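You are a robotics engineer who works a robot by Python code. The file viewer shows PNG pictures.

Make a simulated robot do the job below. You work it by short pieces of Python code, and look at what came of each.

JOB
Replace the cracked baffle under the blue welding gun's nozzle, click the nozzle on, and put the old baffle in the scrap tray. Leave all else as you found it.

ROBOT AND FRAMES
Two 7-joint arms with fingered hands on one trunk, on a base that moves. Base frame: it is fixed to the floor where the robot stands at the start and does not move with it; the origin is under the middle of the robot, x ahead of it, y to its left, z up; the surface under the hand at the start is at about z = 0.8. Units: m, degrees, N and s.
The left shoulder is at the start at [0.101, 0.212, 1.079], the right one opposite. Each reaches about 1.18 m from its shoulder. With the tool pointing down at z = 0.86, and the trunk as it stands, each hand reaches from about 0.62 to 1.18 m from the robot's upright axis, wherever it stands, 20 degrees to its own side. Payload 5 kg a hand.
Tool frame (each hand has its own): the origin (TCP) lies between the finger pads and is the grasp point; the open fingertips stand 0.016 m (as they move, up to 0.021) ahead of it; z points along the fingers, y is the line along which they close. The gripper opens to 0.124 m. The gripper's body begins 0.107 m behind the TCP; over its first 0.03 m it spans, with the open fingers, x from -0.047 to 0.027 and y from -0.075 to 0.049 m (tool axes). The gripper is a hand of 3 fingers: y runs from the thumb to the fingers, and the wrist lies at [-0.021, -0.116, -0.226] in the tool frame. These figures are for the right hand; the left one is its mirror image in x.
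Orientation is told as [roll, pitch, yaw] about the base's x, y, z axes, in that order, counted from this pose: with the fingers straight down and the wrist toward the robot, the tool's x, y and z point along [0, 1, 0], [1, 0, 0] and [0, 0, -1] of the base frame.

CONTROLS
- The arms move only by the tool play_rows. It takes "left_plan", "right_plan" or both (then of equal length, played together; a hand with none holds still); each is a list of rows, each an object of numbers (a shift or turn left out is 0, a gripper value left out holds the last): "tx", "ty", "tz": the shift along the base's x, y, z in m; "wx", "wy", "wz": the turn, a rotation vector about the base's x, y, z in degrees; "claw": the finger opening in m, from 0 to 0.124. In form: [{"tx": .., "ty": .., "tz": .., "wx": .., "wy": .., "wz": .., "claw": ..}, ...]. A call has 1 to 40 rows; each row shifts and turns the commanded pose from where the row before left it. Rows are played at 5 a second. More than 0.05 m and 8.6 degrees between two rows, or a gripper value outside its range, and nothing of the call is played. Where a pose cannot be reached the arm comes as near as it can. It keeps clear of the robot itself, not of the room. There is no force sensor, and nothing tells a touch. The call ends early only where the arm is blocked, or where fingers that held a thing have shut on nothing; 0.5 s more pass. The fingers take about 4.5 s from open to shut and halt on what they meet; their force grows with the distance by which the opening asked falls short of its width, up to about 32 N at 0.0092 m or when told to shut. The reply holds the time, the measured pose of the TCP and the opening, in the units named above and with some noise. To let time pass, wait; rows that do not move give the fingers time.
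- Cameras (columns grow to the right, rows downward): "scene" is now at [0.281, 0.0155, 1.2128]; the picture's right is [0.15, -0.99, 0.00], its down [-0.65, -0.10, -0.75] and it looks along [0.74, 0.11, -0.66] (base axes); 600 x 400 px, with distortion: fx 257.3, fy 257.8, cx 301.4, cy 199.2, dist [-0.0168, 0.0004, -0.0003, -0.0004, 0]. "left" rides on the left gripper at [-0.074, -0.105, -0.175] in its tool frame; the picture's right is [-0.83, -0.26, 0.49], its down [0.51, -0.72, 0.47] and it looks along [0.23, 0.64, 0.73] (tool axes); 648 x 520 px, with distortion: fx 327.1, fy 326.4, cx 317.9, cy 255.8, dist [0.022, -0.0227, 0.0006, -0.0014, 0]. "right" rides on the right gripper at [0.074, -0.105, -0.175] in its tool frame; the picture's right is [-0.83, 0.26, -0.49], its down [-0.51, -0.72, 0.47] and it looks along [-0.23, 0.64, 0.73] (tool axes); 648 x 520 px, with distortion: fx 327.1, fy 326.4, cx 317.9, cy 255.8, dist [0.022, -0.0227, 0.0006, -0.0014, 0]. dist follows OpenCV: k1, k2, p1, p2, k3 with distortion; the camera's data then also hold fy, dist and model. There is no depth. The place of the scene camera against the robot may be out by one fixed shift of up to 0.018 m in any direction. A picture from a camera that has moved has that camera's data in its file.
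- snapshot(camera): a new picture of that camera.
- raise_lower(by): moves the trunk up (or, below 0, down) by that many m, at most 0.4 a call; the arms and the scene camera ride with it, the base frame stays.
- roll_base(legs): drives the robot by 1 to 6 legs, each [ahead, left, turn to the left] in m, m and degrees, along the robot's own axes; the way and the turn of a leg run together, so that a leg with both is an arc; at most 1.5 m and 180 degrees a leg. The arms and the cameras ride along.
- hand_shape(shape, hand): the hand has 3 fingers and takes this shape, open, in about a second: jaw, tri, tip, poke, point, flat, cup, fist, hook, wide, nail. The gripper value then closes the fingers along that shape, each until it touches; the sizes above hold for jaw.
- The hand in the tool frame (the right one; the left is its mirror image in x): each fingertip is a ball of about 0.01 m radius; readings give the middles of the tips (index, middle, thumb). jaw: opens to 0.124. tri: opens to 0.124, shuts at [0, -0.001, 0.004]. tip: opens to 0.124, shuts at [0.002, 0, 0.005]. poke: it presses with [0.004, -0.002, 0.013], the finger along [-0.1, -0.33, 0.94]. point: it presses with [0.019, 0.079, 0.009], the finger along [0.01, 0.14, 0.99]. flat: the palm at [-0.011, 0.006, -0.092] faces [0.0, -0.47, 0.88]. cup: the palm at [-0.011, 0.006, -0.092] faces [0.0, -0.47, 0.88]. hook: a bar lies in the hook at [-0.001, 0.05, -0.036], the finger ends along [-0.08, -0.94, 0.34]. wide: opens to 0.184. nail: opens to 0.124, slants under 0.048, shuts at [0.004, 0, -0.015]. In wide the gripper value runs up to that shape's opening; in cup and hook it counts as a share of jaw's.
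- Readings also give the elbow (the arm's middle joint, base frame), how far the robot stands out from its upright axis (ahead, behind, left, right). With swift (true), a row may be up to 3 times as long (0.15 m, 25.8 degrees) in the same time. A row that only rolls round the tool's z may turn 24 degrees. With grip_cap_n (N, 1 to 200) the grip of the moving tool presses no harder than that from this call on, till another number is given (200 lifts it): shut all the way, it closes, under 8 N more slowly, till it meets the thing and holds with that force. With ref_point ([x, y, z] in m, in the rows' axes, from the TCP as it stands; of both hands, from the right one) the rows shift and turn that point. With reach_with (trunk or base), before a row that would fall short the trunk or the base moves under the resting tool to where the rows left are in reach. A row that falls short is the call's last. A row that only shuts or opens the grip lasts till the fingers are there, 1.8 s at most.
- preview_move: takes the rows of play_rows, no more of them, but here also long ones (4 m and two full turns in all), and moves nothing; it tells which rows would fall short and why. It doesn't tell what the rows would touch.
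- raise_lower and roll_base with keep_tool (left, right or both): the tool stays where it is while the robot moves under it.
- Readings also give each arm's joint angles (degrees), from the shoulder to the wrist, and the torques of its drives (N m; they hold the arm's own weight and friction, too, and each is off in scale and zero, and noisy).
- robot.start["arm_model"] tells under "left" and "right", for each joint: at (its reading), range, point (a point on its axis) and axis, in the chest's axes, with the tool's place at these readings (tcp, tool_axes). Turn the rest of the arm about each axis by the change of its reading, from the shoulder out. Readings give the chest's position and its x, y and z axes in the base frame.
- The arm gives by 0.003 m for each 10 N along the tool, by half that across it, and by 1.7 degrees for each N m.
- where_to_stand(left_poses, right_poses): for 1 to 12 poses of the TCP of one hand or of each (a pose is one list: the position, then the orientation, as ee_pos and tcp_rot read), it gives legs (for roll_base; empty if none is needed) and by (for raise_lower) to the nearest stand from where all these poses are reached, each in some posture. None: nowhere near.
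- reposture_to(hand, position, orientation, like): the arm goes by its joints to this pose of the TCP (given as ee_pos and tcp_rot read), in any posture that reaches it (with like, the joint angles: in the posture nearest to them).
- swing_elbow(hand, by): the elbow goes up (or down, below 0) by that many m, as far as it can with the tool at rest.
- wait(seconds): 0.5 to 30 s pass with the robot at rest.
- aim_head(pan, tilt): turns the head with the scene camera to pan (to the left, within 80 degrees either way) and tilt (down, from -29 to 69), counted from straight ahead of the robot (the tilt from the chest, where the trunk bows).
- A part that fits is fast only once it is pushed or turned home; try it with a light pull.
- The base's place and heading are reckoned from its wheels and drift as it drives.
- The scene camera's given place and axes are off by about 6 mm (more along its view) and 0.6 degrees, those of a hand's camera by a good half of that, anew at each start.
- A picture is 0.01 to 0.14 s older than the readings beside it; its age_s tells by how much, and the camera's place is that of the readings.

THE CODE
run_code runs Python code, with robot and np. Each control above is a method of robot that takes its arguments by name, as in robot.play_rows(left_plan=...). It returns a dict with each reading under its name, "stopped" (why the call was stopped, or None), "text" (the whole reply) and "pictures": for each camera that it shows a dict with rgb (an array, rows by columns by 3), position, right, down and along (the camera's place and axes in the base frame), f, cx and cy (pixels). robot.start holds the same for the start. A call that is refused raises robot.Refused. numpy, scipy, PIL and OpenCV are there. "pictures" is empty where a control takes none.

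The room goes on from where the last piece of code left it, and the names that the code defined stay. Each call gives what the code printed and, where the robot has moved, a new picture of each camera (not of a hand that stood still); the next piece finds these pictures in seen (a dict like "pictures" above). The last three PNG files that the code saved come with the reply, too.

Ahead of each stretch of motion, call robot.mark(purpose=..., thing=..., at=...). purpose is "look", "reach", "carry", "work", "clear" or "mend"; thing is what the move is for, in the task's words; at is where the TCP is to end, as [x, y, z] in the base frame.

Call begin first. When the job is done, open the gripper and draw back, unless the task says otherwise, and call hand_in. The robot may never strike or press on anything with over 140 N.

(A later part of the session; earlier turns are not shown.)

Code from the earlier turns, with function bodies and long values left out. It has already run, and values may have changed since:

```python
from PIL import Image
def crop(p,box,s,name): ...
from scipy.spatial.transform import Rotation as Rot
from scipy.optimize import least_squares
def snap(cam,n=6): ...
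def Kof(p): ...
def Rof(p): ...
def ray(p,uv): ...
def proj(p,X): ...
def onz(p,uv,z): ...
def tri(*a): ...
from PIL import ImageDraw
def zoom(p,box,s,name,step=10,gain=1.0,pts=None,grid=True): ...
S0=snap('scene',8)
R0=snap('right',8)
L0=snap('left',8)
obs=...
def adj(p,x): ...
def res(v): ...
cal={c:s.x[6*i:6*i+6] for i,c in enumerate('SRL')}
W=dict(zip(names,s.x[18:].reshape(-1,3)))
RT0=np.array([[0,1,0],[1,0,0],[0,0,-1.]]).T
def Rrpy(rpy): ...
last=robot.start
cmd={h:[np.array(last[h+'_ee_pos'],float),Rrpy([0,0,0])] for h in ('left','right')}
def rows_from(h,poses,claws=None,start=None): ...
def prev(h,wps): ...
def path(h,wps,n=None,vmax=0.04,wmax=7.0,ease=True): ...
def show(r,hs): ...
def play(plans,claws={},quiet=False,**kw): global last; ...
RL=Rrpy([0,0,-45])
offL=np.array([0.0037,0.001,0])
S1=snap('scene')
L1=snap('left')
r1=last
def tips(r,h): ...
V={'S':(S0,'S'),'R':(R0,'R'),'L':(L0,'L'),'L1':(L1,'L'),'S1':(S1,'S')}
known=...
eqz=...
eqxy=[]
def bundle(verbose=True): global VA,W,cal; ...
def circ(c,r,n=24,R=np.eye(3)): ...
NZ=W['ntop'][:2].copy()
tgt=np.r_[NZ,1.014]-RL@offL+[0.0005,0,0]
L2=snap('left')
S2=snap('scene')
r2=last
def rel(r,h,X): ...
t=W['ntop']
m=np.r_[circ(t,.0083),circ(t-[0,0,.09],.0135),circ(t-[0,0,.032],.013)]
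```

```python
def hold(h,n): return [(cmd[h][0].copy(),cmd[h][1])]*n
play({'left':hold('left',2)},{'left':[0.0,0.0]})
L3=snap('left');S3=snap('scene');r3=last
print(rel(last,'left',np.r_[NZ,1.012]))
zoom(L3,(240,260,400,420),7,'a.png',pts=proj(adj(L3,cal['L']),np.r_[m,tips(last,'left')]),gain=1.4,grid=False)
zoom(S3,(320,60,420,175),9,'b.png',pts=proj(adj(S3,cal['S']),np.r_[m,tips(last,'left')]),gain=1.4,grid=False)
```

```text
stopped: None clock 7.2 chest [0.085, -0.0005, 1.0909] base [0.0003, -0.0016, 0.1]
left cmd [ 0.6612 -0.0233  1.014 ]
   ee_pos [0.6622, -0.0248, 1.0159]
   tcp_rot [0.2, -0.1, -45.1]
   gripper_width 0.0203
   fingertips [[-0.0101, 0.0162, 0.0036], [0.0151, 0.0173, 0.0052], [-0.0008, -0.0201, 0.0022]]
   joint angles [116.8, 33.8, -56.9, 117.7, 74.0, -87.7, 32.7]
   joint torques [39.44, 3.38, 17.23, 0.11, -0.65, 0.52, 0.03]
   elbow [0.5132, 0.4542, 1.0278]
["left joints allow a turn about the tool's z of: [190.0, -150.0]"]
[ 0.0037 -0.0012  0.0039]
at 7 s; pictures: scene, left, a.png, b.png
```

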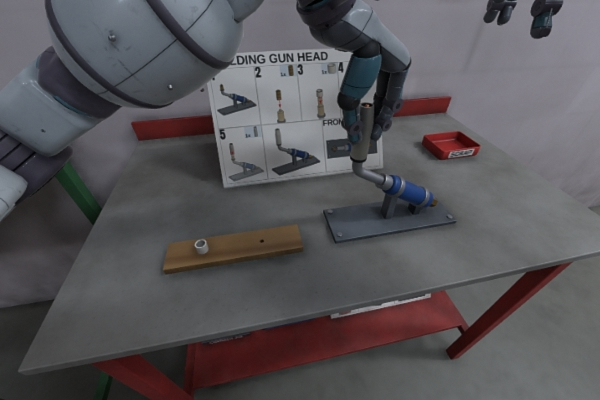

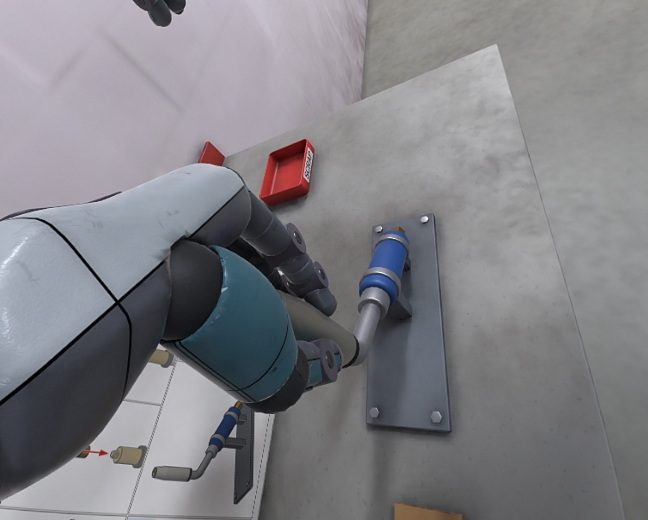

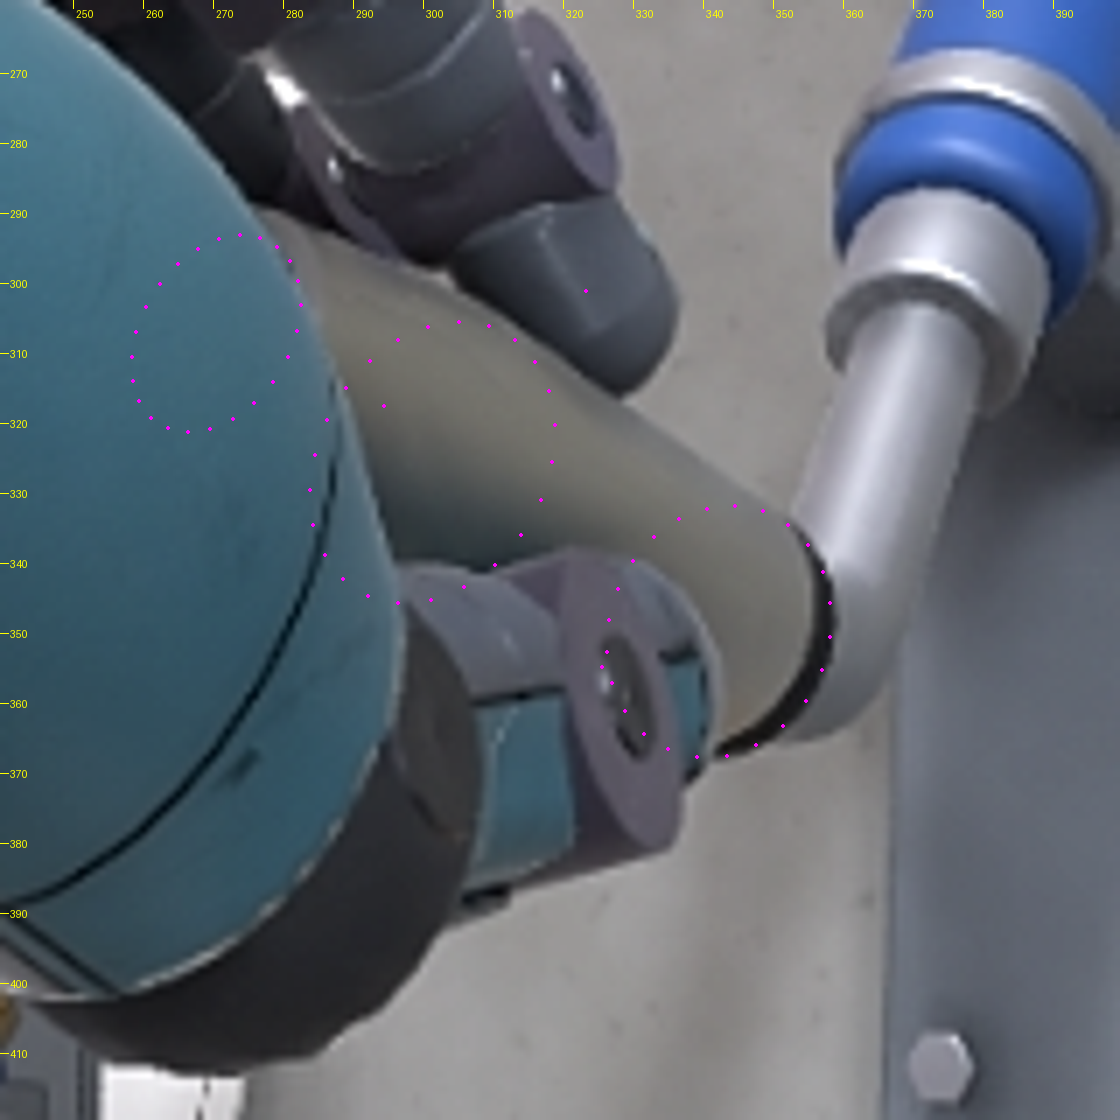

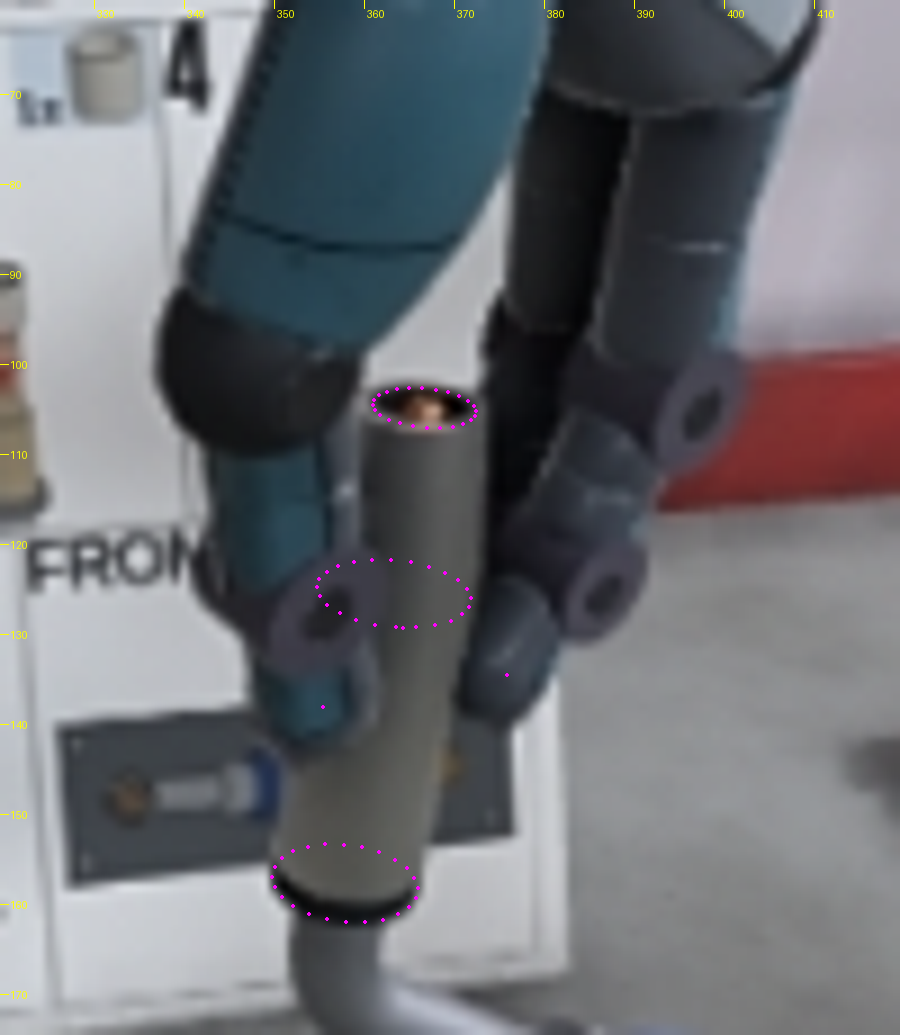

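```python
seatL=cmd['left'][0].copy()
robot.mark(purpose='work',thing='nozzle',at=[float(seatL[0]),float(seatL[1]),1.125])
play({'left':path('left',[(seatL+[0,0,0.018],RL)],n=7)})
L4=snap('left');S4=snap('scene');r4=last
dz=last['left_ee_pos'][2]-r3['left_ee_pos'][2]
zoom(L4,(240,260,400,420),7,'a.png',pts=proj(adj(L3,cal['L']),np.r_[m,tips(r3,'left')]),gain=1.4,grid=False)
zoom(S4,(320,60,420,175),9,'b.png',pts=proj(adj(S4,cal['S']),np.r_[m+[0,0,dz],tips(last,'left')]),gain=1.4,grid=False)
```

```text
stopped: None clock 8.8 chest [0.0846, -0.0003, 1.0911] base [0.0002, -0.0016, 0.1]
left cmd [ 0.6612 -0.0233  1.032 ]
   ee_pos [0.6606, -0.0244, 1.0361]
   tcp_rot [0.3, -0.2, -45.1]
   gripper_width 0.0185
   fingertips [[-0.0104, 0.0149, 0.0042], [0.0151, 0.0173, 0.0052], [0.0005, -0.0203, 0.0019]]
   joint angles [118.5, 33.2, -55.9, 116.9, 75.5, -89.0, 32.7]
   joint torques [40.88, 1.02, 17.22, 0.21, 0.07, 0.62, 0.16]
   elbow [0.5201, 0.4495, 1.0417]
["left joints allow a turn about the tool's z of: [190.0, -150.0]"]
at 9 s; pictures: scene, left, a.png, b.png
```

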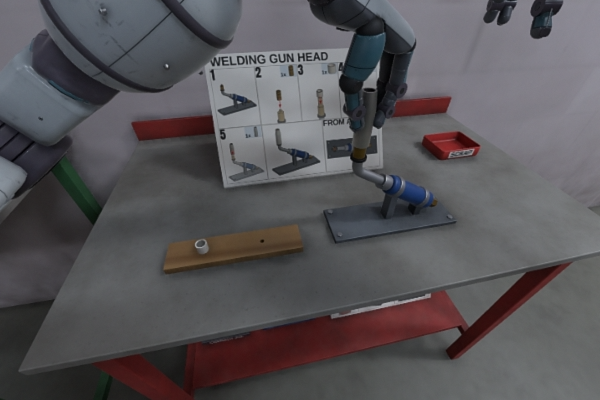

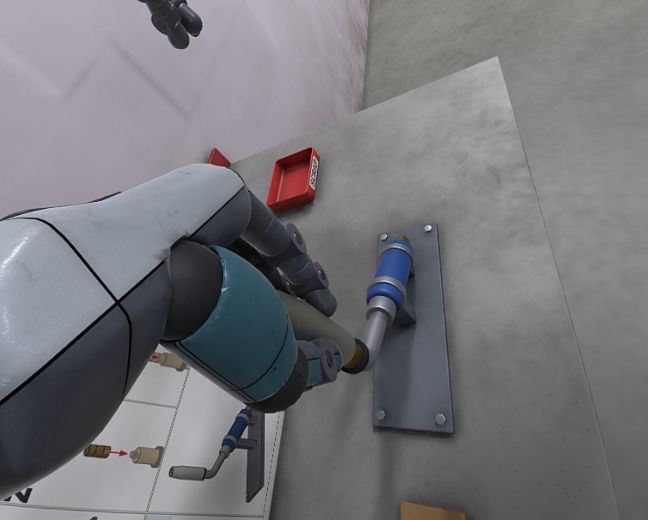

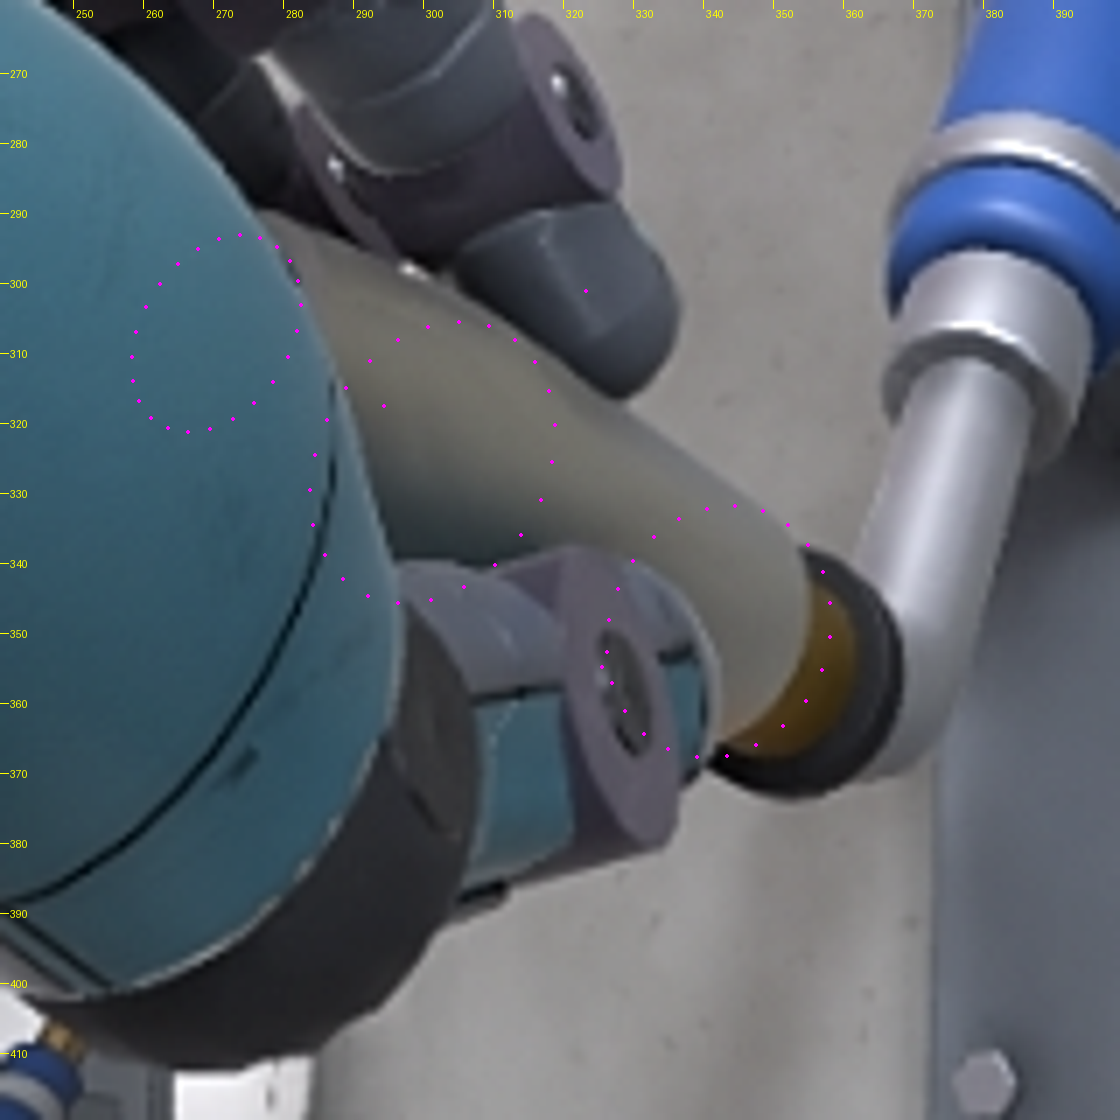

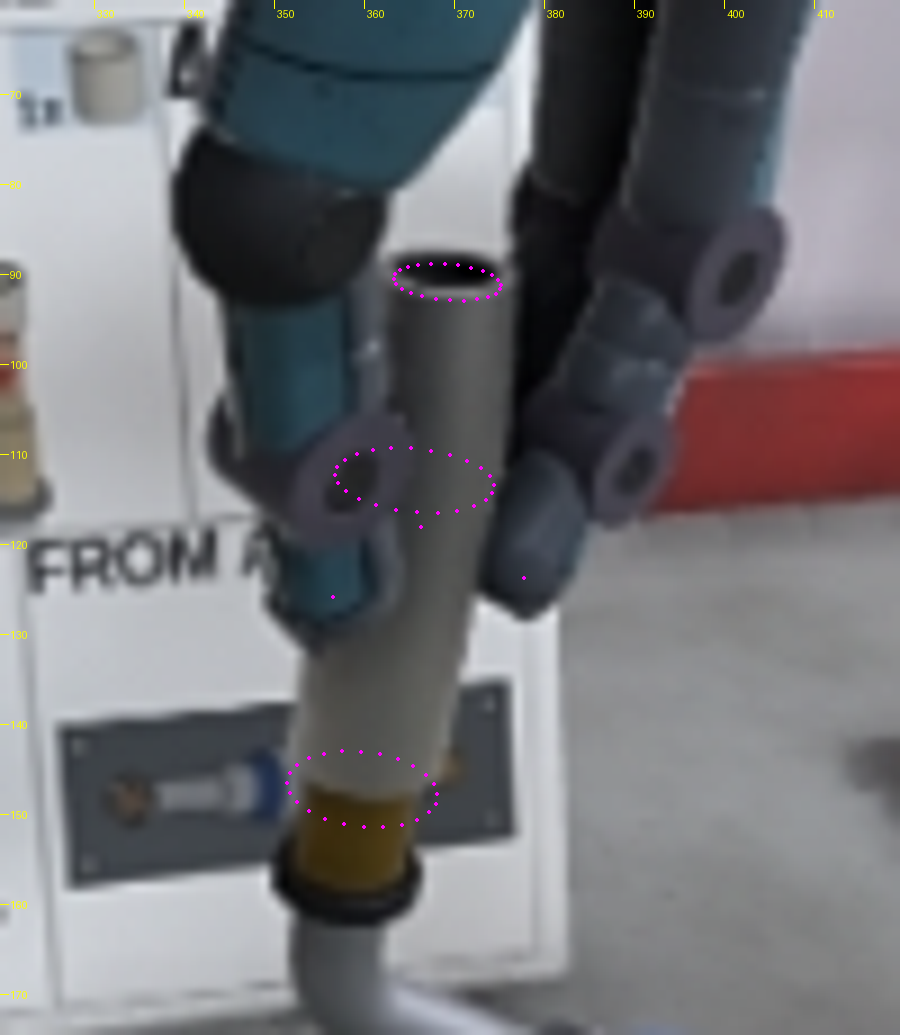

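```python
play({'left':path('left',[(seatL+[0,0,0.103],RL)],n=9)})
L5=snap('left');S5=snap('scene');r5=last
zoom(L5,(270,280,420,410),7.5,'a.png',gain=1.4)
zoom(S5,(330,20,410,175),7,'b.png',gain=1.4)
```

```text
stopped: None clock 11.1 chest [0.0849, -0.0002, 1.0906] base [0.0003, -0.0016, 0.1]
left cmd [ 0.6612 -0.0233  1.117 ]
   ee_pos [0.6614, -0.024, 1.1171]
   tcp_rot [0.4, 0.1, -45.2]
   gripper_width 0.0191
   fingertips [[-0.0104, 0.0149, 0.0042], [0.0156, 0.0164, 0.004], [-0.001, -0.0197, 0.002]]
   joint angles [125.4, 30.7, -53.4, 111.7, 81.1, -93.4, 32.0]
   joint torques [40.71, 0.73, 16.67, -1.54, -0.64, 1.22, 0.15]
   elbow [0.5257, 0.4326, 1.0935]
["left joints allow a turn about the tool's z of: [170.0, -130.0]"]
at 11 s; pictures: scene, left, a.png, b.png
```

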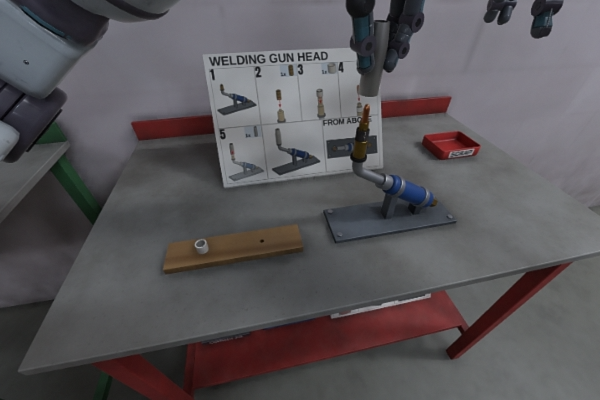

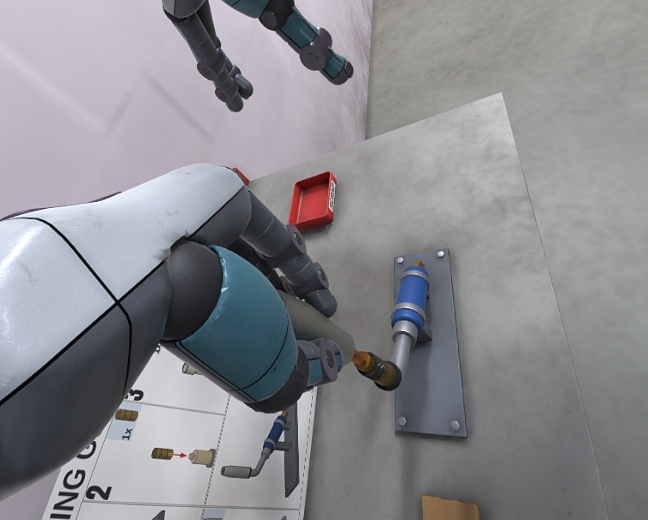

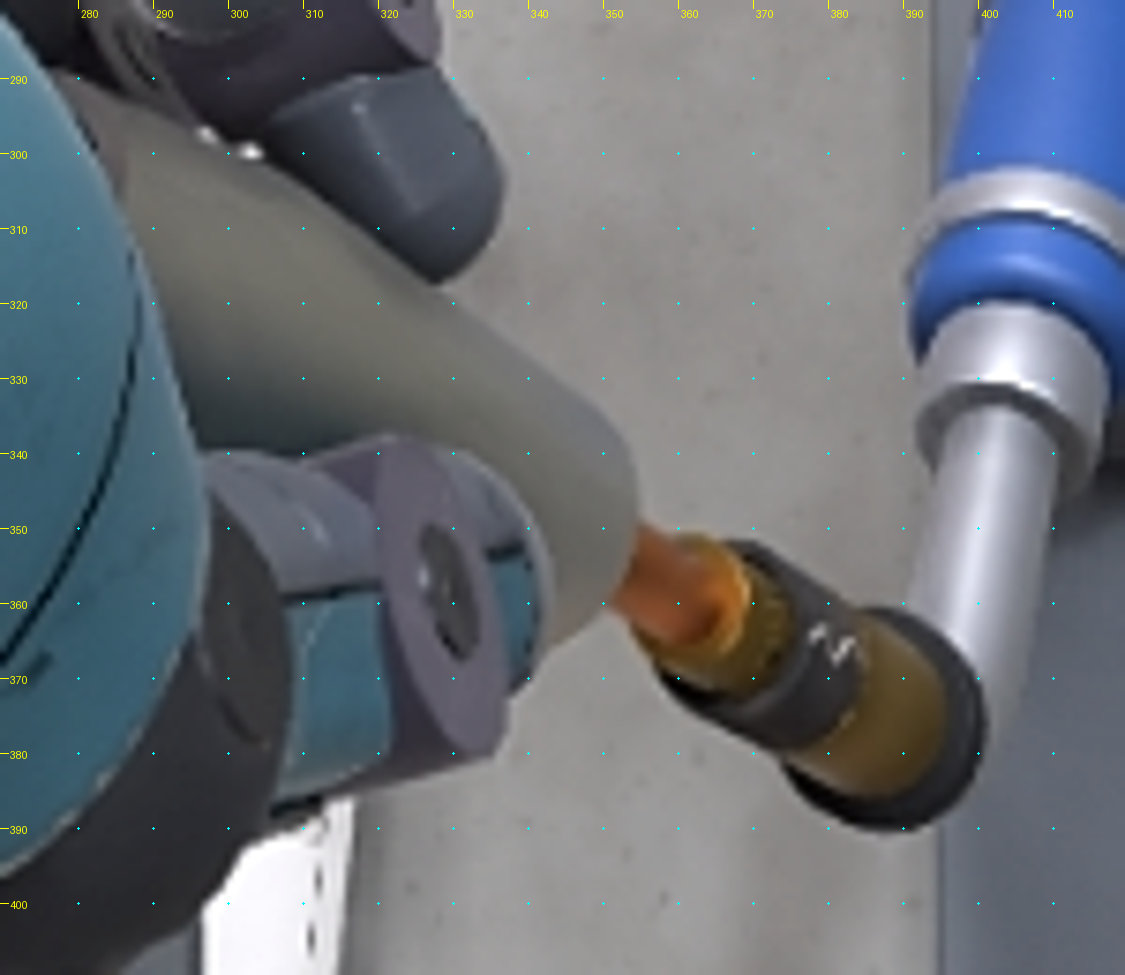

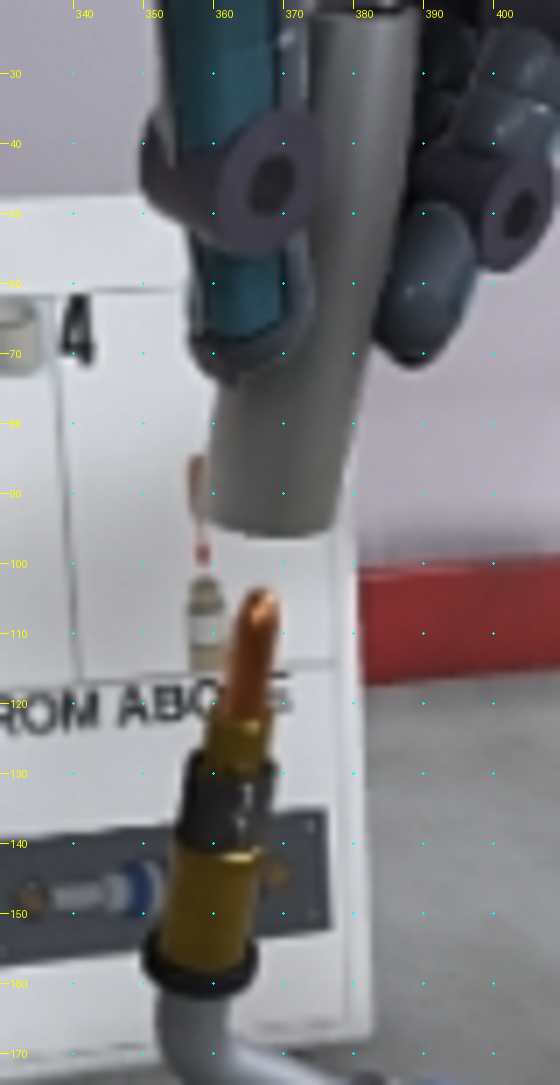

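```python
AM=robot.start['arm_model']
def fk(h,q,r=None):
    r=r or last; m=AM[h]; R=np.eye(3); t=np.zeros(3); pts=[];axs=[]
    for i in range(7):
        a=np.array(m['axis'][i]);a=a/np.linalg.norm(a);p=np.array(m['point'][i])
        pts.append(R@p+t);axs.append(R@a)
        Ri=Rot.from_rotvec(a*np.radians(q[i]-m['at'][i])).as_matrix()
        t=R@(p-Ri@p)+t;R=R@Ri
    Cx=np.array(r['chest axes']).T;c=np.array(r['chest position'])
    return Cx@(R@m['tcp']+t)+c,Cx@R@np.array(m['tool_axes']).T,np.array(pts)@Cx.T+c,np.array(axs)@Cx.T
def follow(h,q,poses):
    q=np.array(q,float);out=[]
    lo,hi=np.array(AM[h]['range']).T
    for p,R in poses:
        for it in range(20):
            P,Q,pts,ax=fk(h,q);e=np.r_[p-P,Rot.from_matrix(R@Q.T).as_rotvec()]
            J=np.r_[np.cross(ax,P-pts).T,ax.T]
            q=np.clip(q+np.degrees(np.linalg.pinv(J)@e)*.5,lo,hi)
        out.append((q.copy(),fk(h,q)[2][3]))
    return out
for r in (r1,r2,r3,r4,r5):
    P,Q,pts,_=fk('left',r['left_joint angles'],r);print(P,r['left_ee_pos'],Rot.from_matrix(Q@RT0.T).as_euler('xyz',degrees=True))
print(follow('left',r5['left_joint angles'],path('left',[(seatL,RL)],n=5))[-1])
def zax(p,uv,xy=None):
    xy=NZ if xy is None else xy
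    o,d=ray(p,uv);t=((xy-o[:2])@d[:2])/(d[:2]@d[:2]);return o+t*d
def gunm(xy=None):
    xy=NZ if xy is None else xy
    return np.concatenate([circ(np.r_[xy,z],r,n) for z,r,n in [(.9735,.0135,24),(1.002,.010,24),(1.020,.010,24),(1.030,.007,16),(1.0585,.002,6)]])
zoom(L5,(340,335,410,400),14,'a.png',gain=1.6,pts=proj(adj(L5,cal['L']),gunm()),grid=False)
zoom(S5,(340,95,385,170),14,'b.png',gain=1.6,pts=proj(adj(S5,cal['S']),gunm()),grid=False)
RR=Rrpy([0,0,40]); offR=np.array([-0.0035,-0.0005,0])
preR=np.r_[NZ,1.095]-RR@offR
pl=path('left',[((0.665,0.12,1.13),RL),((0.67,0.45,1.125),RL)],n=16)
pr=hold('right',5)+path('right',[(preR+[0.02,-0.04,0.025],[0,0,34]),(preR,RR)],n=11)
print(robot.preview_move(left_plan=rows_from('left',pl),right_plan=rows_from('right',pr))['text'])
print(follow('left',r5['left_joint angles'],pl)[-1]); print(follow('right',r5['right_joint angles'],pr)[-1])
print(follow('right',r5['right_joint angles'],path('right',[(preR,RR),((0.547,0.243,1.0),RR),((0.547,0.243,.835),RR)]))[-1])
```

```text
[ 0.6604 -0.0245  1.0958] [0.6602, -0.0237, 1.0969] [  0.3659   0.174  -45.2495]
[ 0.663  -0.0231  1.0143] [0.6626, -0.0233, 1.0144] [  0.2459   0.0291 -45.0891]
[ 0.6626 -0.0244  1.0144] [0.6622, -0.0248, 1.0159] [  0.1855   0.0286 -45.1067]
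[ 0.661  -0.0242  1.0372] [0.6606, -0.0244, 1.0361] [  0.3162  -0.1697 -45.1636]
[ 0.6618 -0.0237  1.1172] [0.6614, -0.024, 1.1171] [  0.3896   0.052  -45.1813]
(array([116.7982,  34.014 , -56.8982, 117.9156,  74.1498, -87.6032,
        32.9356]), array([0.5117, 0.4542, 1.0282]))
every row is in reach
left fingertips at the last pose, as now bent (base frame): [[0.674, 0.432, 1.122], [0.693, 0.449, 1.122], [0.655, 0.463, 1.124]]
right fingertips at the last pose, as now bent (base frame): [[0.71, 0.034, 1.092], [0.727, 0.015, 1.091], [0.607, -0.065, 1.094]]
(array([112.4035,  70.2401, -36.1877,  97.3036, 102.0951, -95.328 ,
       -15.2594]), array([0.2842, 0.6546, 1.0625]))
(array([ 119.6936,   33.6717,  -48.5227,  115.4904, -102.4576,   96.9999,
       -145.832 ]), array([ 0.5139, -0.4548,  1.0531]))
(array([ 109.4239,   10.7774,  -77.8053,  120.455 , -133.9098,   89.2765,
       -118.1857]), array([ 0.5587, -0.2669,  0.9457]))
at 11 s; pictures: scene, a.png, b.png
```

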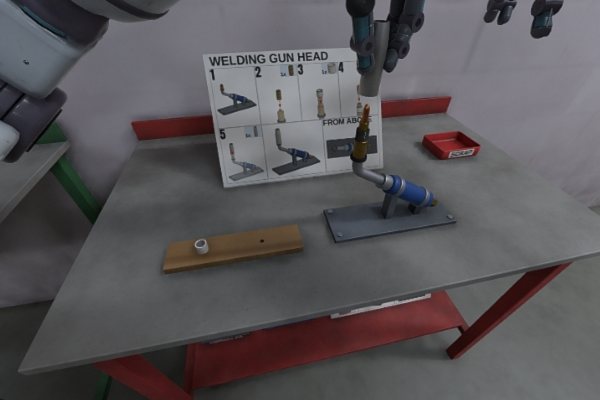

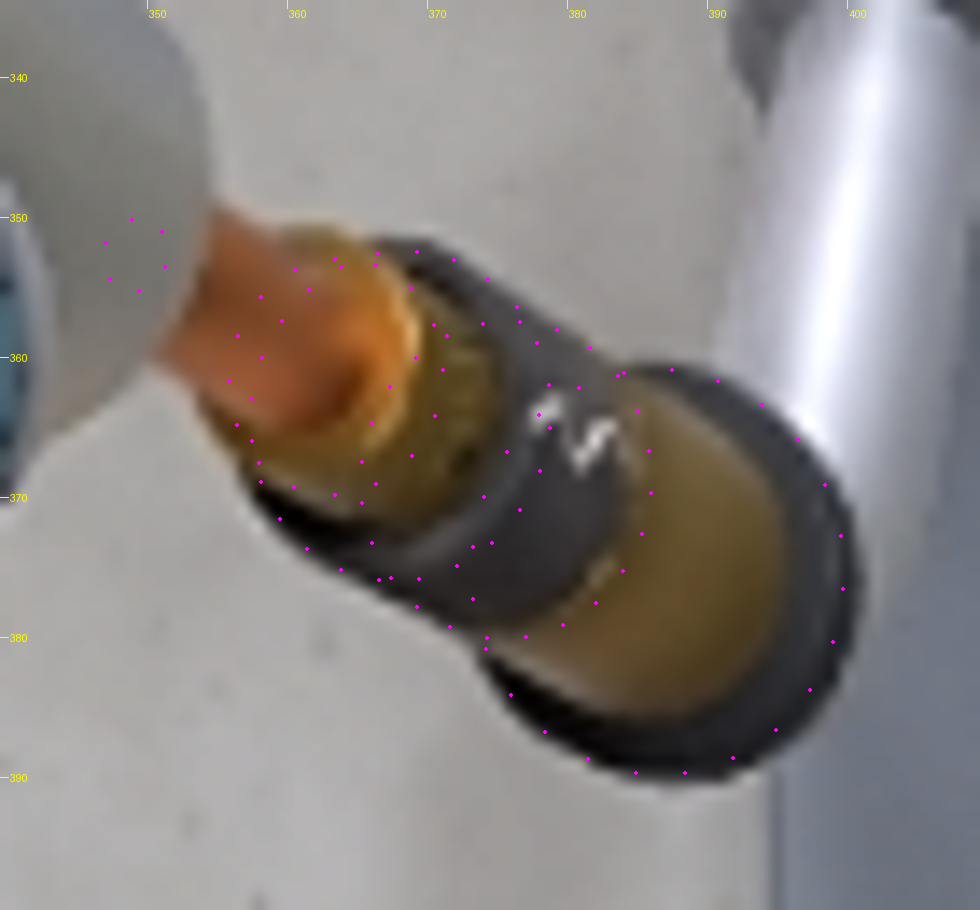

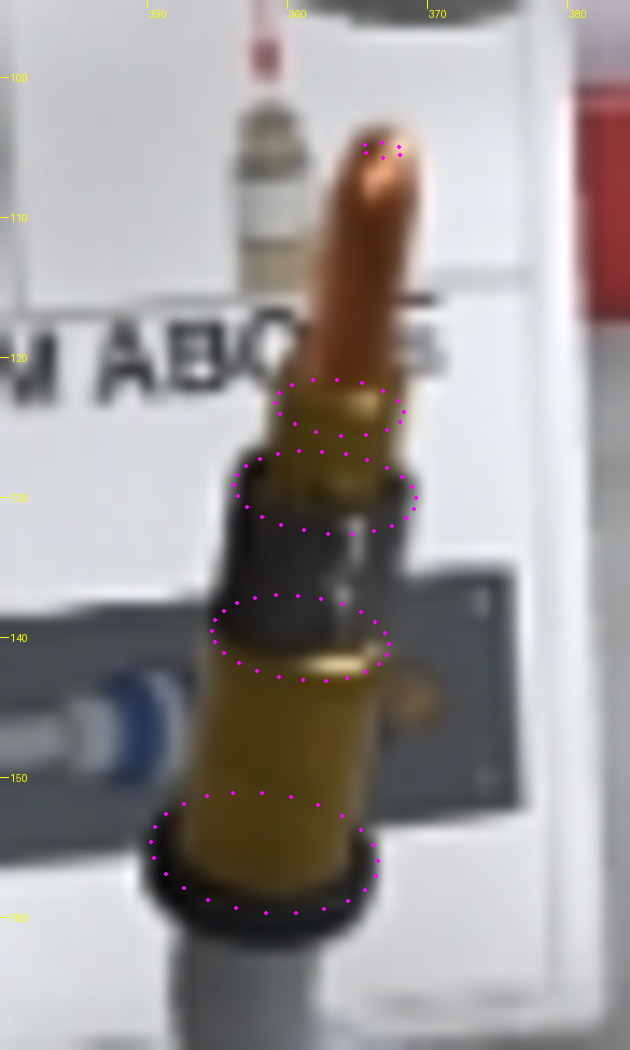

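```python
robot.mark(purpose='reach',thing='old baffle',at=[float(preR[0]),float(preR[1]),1.018])
play({'left':pl,'right':pr},{'right':[None]*3+list(np.linspace(.124,.056,14)[1:])})
R6=snap('right');S6=snap('scene');L6=snap('left');r6=last
def gunm(xy=None):
    xy=NZ if xy is None else xy
    return np.concatenate([circ(np.r_[xy,z],r,n) for z,r,n in [(.9735,.0135,24),(1.005,.010,24),(1.022,.010,24),(1.033,.007,16),(1.0585,.002,6)]])
u,v=proj(R6,np.r_[NZ,1.02])[0].astype(int)
zoom(R6,(u-50,v-50,u+50,v+50),10,'a.png',gain=1.4,pts=proj(adj(R6,cal['R']),gunm()),grid=False)
zoom(R6,(150,220,400,480),4.5,'b.png',gain=1.2,pts=proj(adj(R6,cal['R']),np.r_[list(W.values()),tips(last,'right')]),grid=False)
```

```text
stopped: None clock 15.3 chest [0.0849, -0.0003, 1.0912] base [0.0003, -0.0016, 0.1]
left cmd [0.67  0.45  1.125]
   ee_pos [0.6701, 0.4506, 1.1244]
   tcp_rot [-0.2, 0.0, -45.3]
   gripper_width 0.0192
   fingertips [[-0.0104, 0.0149, 0.0042], [0.0146, 0.0188, 0.0041], [-0.0001, -0.0202, 0.0025]]
   joint angles [112.3, 70.2, -36.2, 97.2, 102.2, -95.5, -15.4]
   joint torques [28.73, 9.61, 15.64, 1.19, 0.49, 1.24, 0.08]
   elbow [0.282, 0.653, 1.0628]
right cmd [ 0.6621 -0.0184  1.095 ]
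   ee_pos [0.6619, -0.0194, 1.0976]
   tcp_rot [0.2, -0.2, 40.2]
   gripper_width 0.0563
   fingertips [[0.0078, 0.0381, 0.0056], [-0.0153, 0.0377, 0.0049], [-0.0001, -0.039, 0.0033]]
   joint angles [123.3, 36.3, -53.3, 115.4, -100.0, 92.7, -145.3]
   joint torques [42.94, 4.23, 14.65, -0.28, -0.56, -1.01, 0.47]
   elbow [0.5035, -0.4733, 1.08]
["left joints allow a turn about the tool's z of: [70.0, -110.0]", "right joints allow a turn about the tool's z of: [330.0, -20.0]"]
at 15 s; pictures: scene, right, left, a.png, b.png
```

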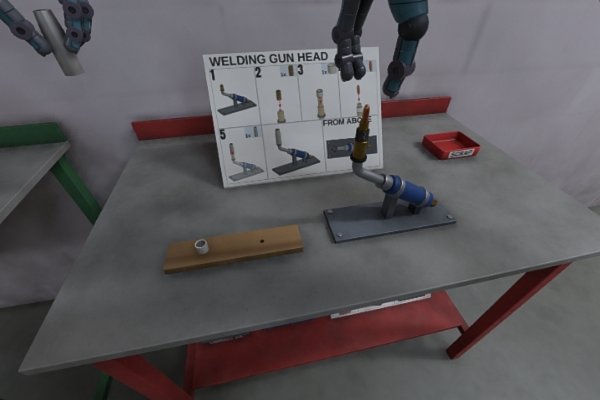

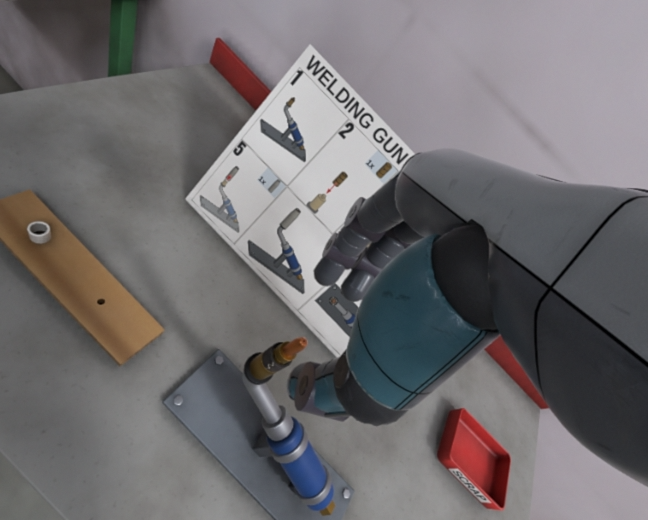

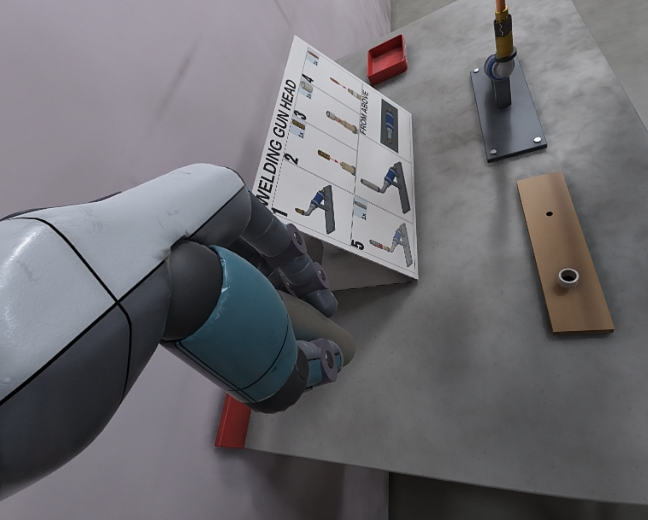

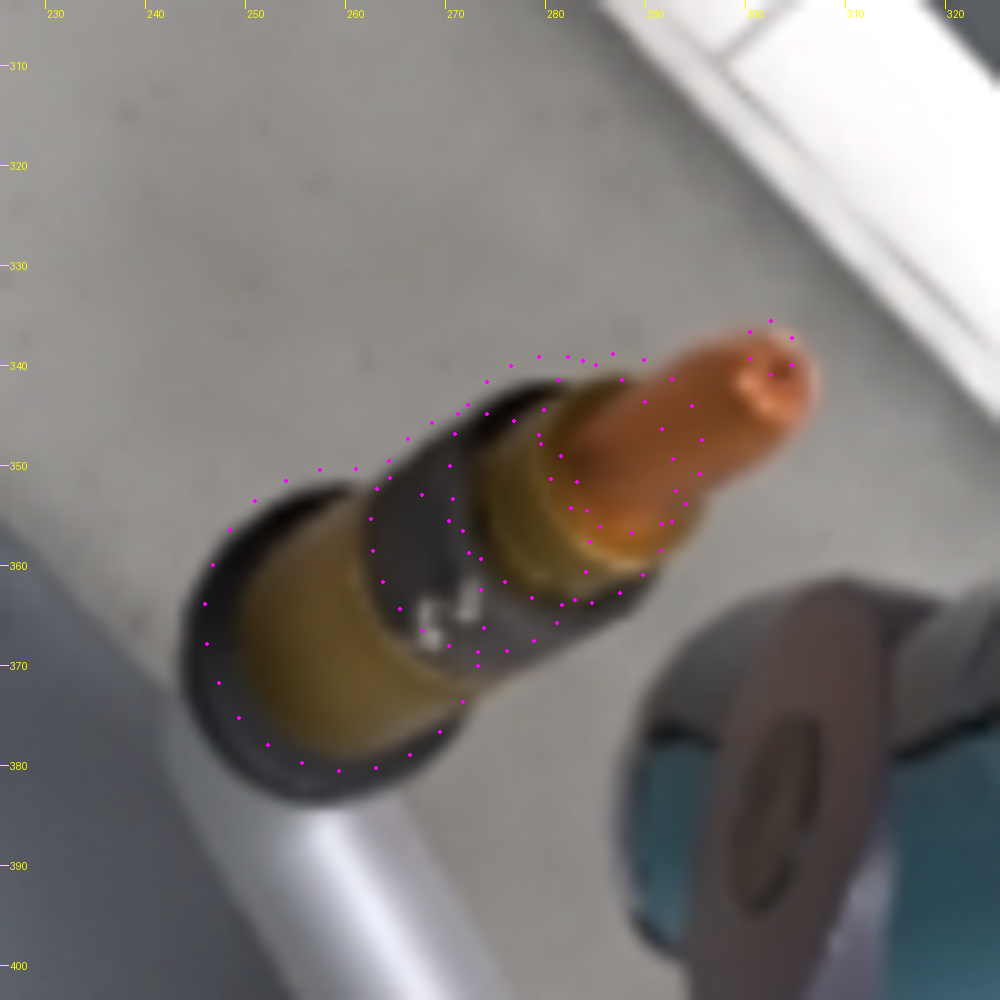

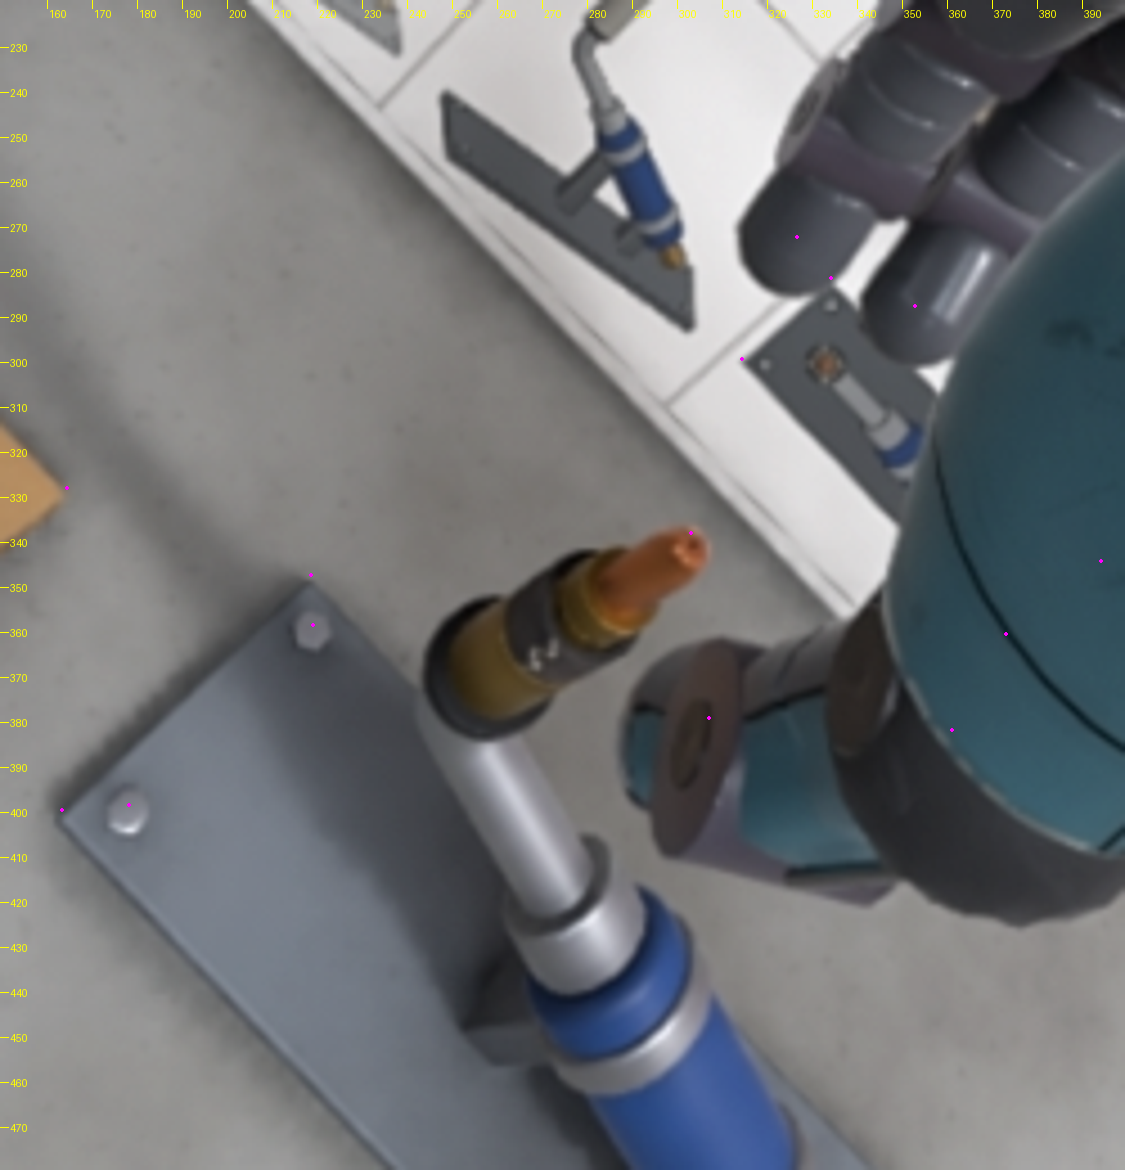

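```python
def sheet(p,c,names,name,h=9,s=14,gain=1.3,cols=5):
    pa=adj(p,cal[c]); tiles=[]
    for k in names:
        u,v=proj(pa,W[k])[0]
        if not(3<u<p['rgb'].shape[1]-3 and 3<v<p['rgb'].shape[0]-3): continue
        U,Vv=int(round(u)),int(round(v))
        zoom(p,(U-h,Vv-h,U+h,Vv+h),s,'/tmp/t.bmp',step=5,gain=gain,grid=True)
        im=Image.open('/tmp/t.bmp').copy(); ImageDraw.Draw(im).text((60,2*h*s-14),f'{k} o=({U-h},{Vv-h})',fill=(255,0,0)); tiles.append((k,im,U-h,Vv-h))
    w=2*h*s; out=Image.new('RGB',(cols*w,((len(tiles)-1)//cols+1)*w)); conv={}
    for i,(k,im,u0,v0) in enumerate(tiles):
        out.paste(im,(i%cols*w,i//cols*w)); conv[k]=(u0,v0,i%cols*w,i//cols*w,s)
    out.save(name); return conv
def cv(conv,k,X,Y):
    u0,v0,x0,y0,s=conv[k]; return (u0+(X-x0)/s-.5,v0+(Y-y0)/s-.5)
cR6=sheet(R6,'R',['cardTL','cardBL','picBL','plateBL','plateFL','boltBL','boltFL','boltBR','hole','baf','bdBL','bdBR','bdFR','ntop'],'a.png')
cL6=sheet(L6,'L',['cardTR','cardBL','cardBR','picBL','picTR','plateBL','plateFL','boltBL','boltFL','hole','bdBL','bdFL','bdBR','bdFR'],'b.png')
zoom(L6,(545,255,595,300),16,'c.png',step=5,gain=1.3)
```

```text
at 15 s; pictures: a.png, b.png, c.png
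```

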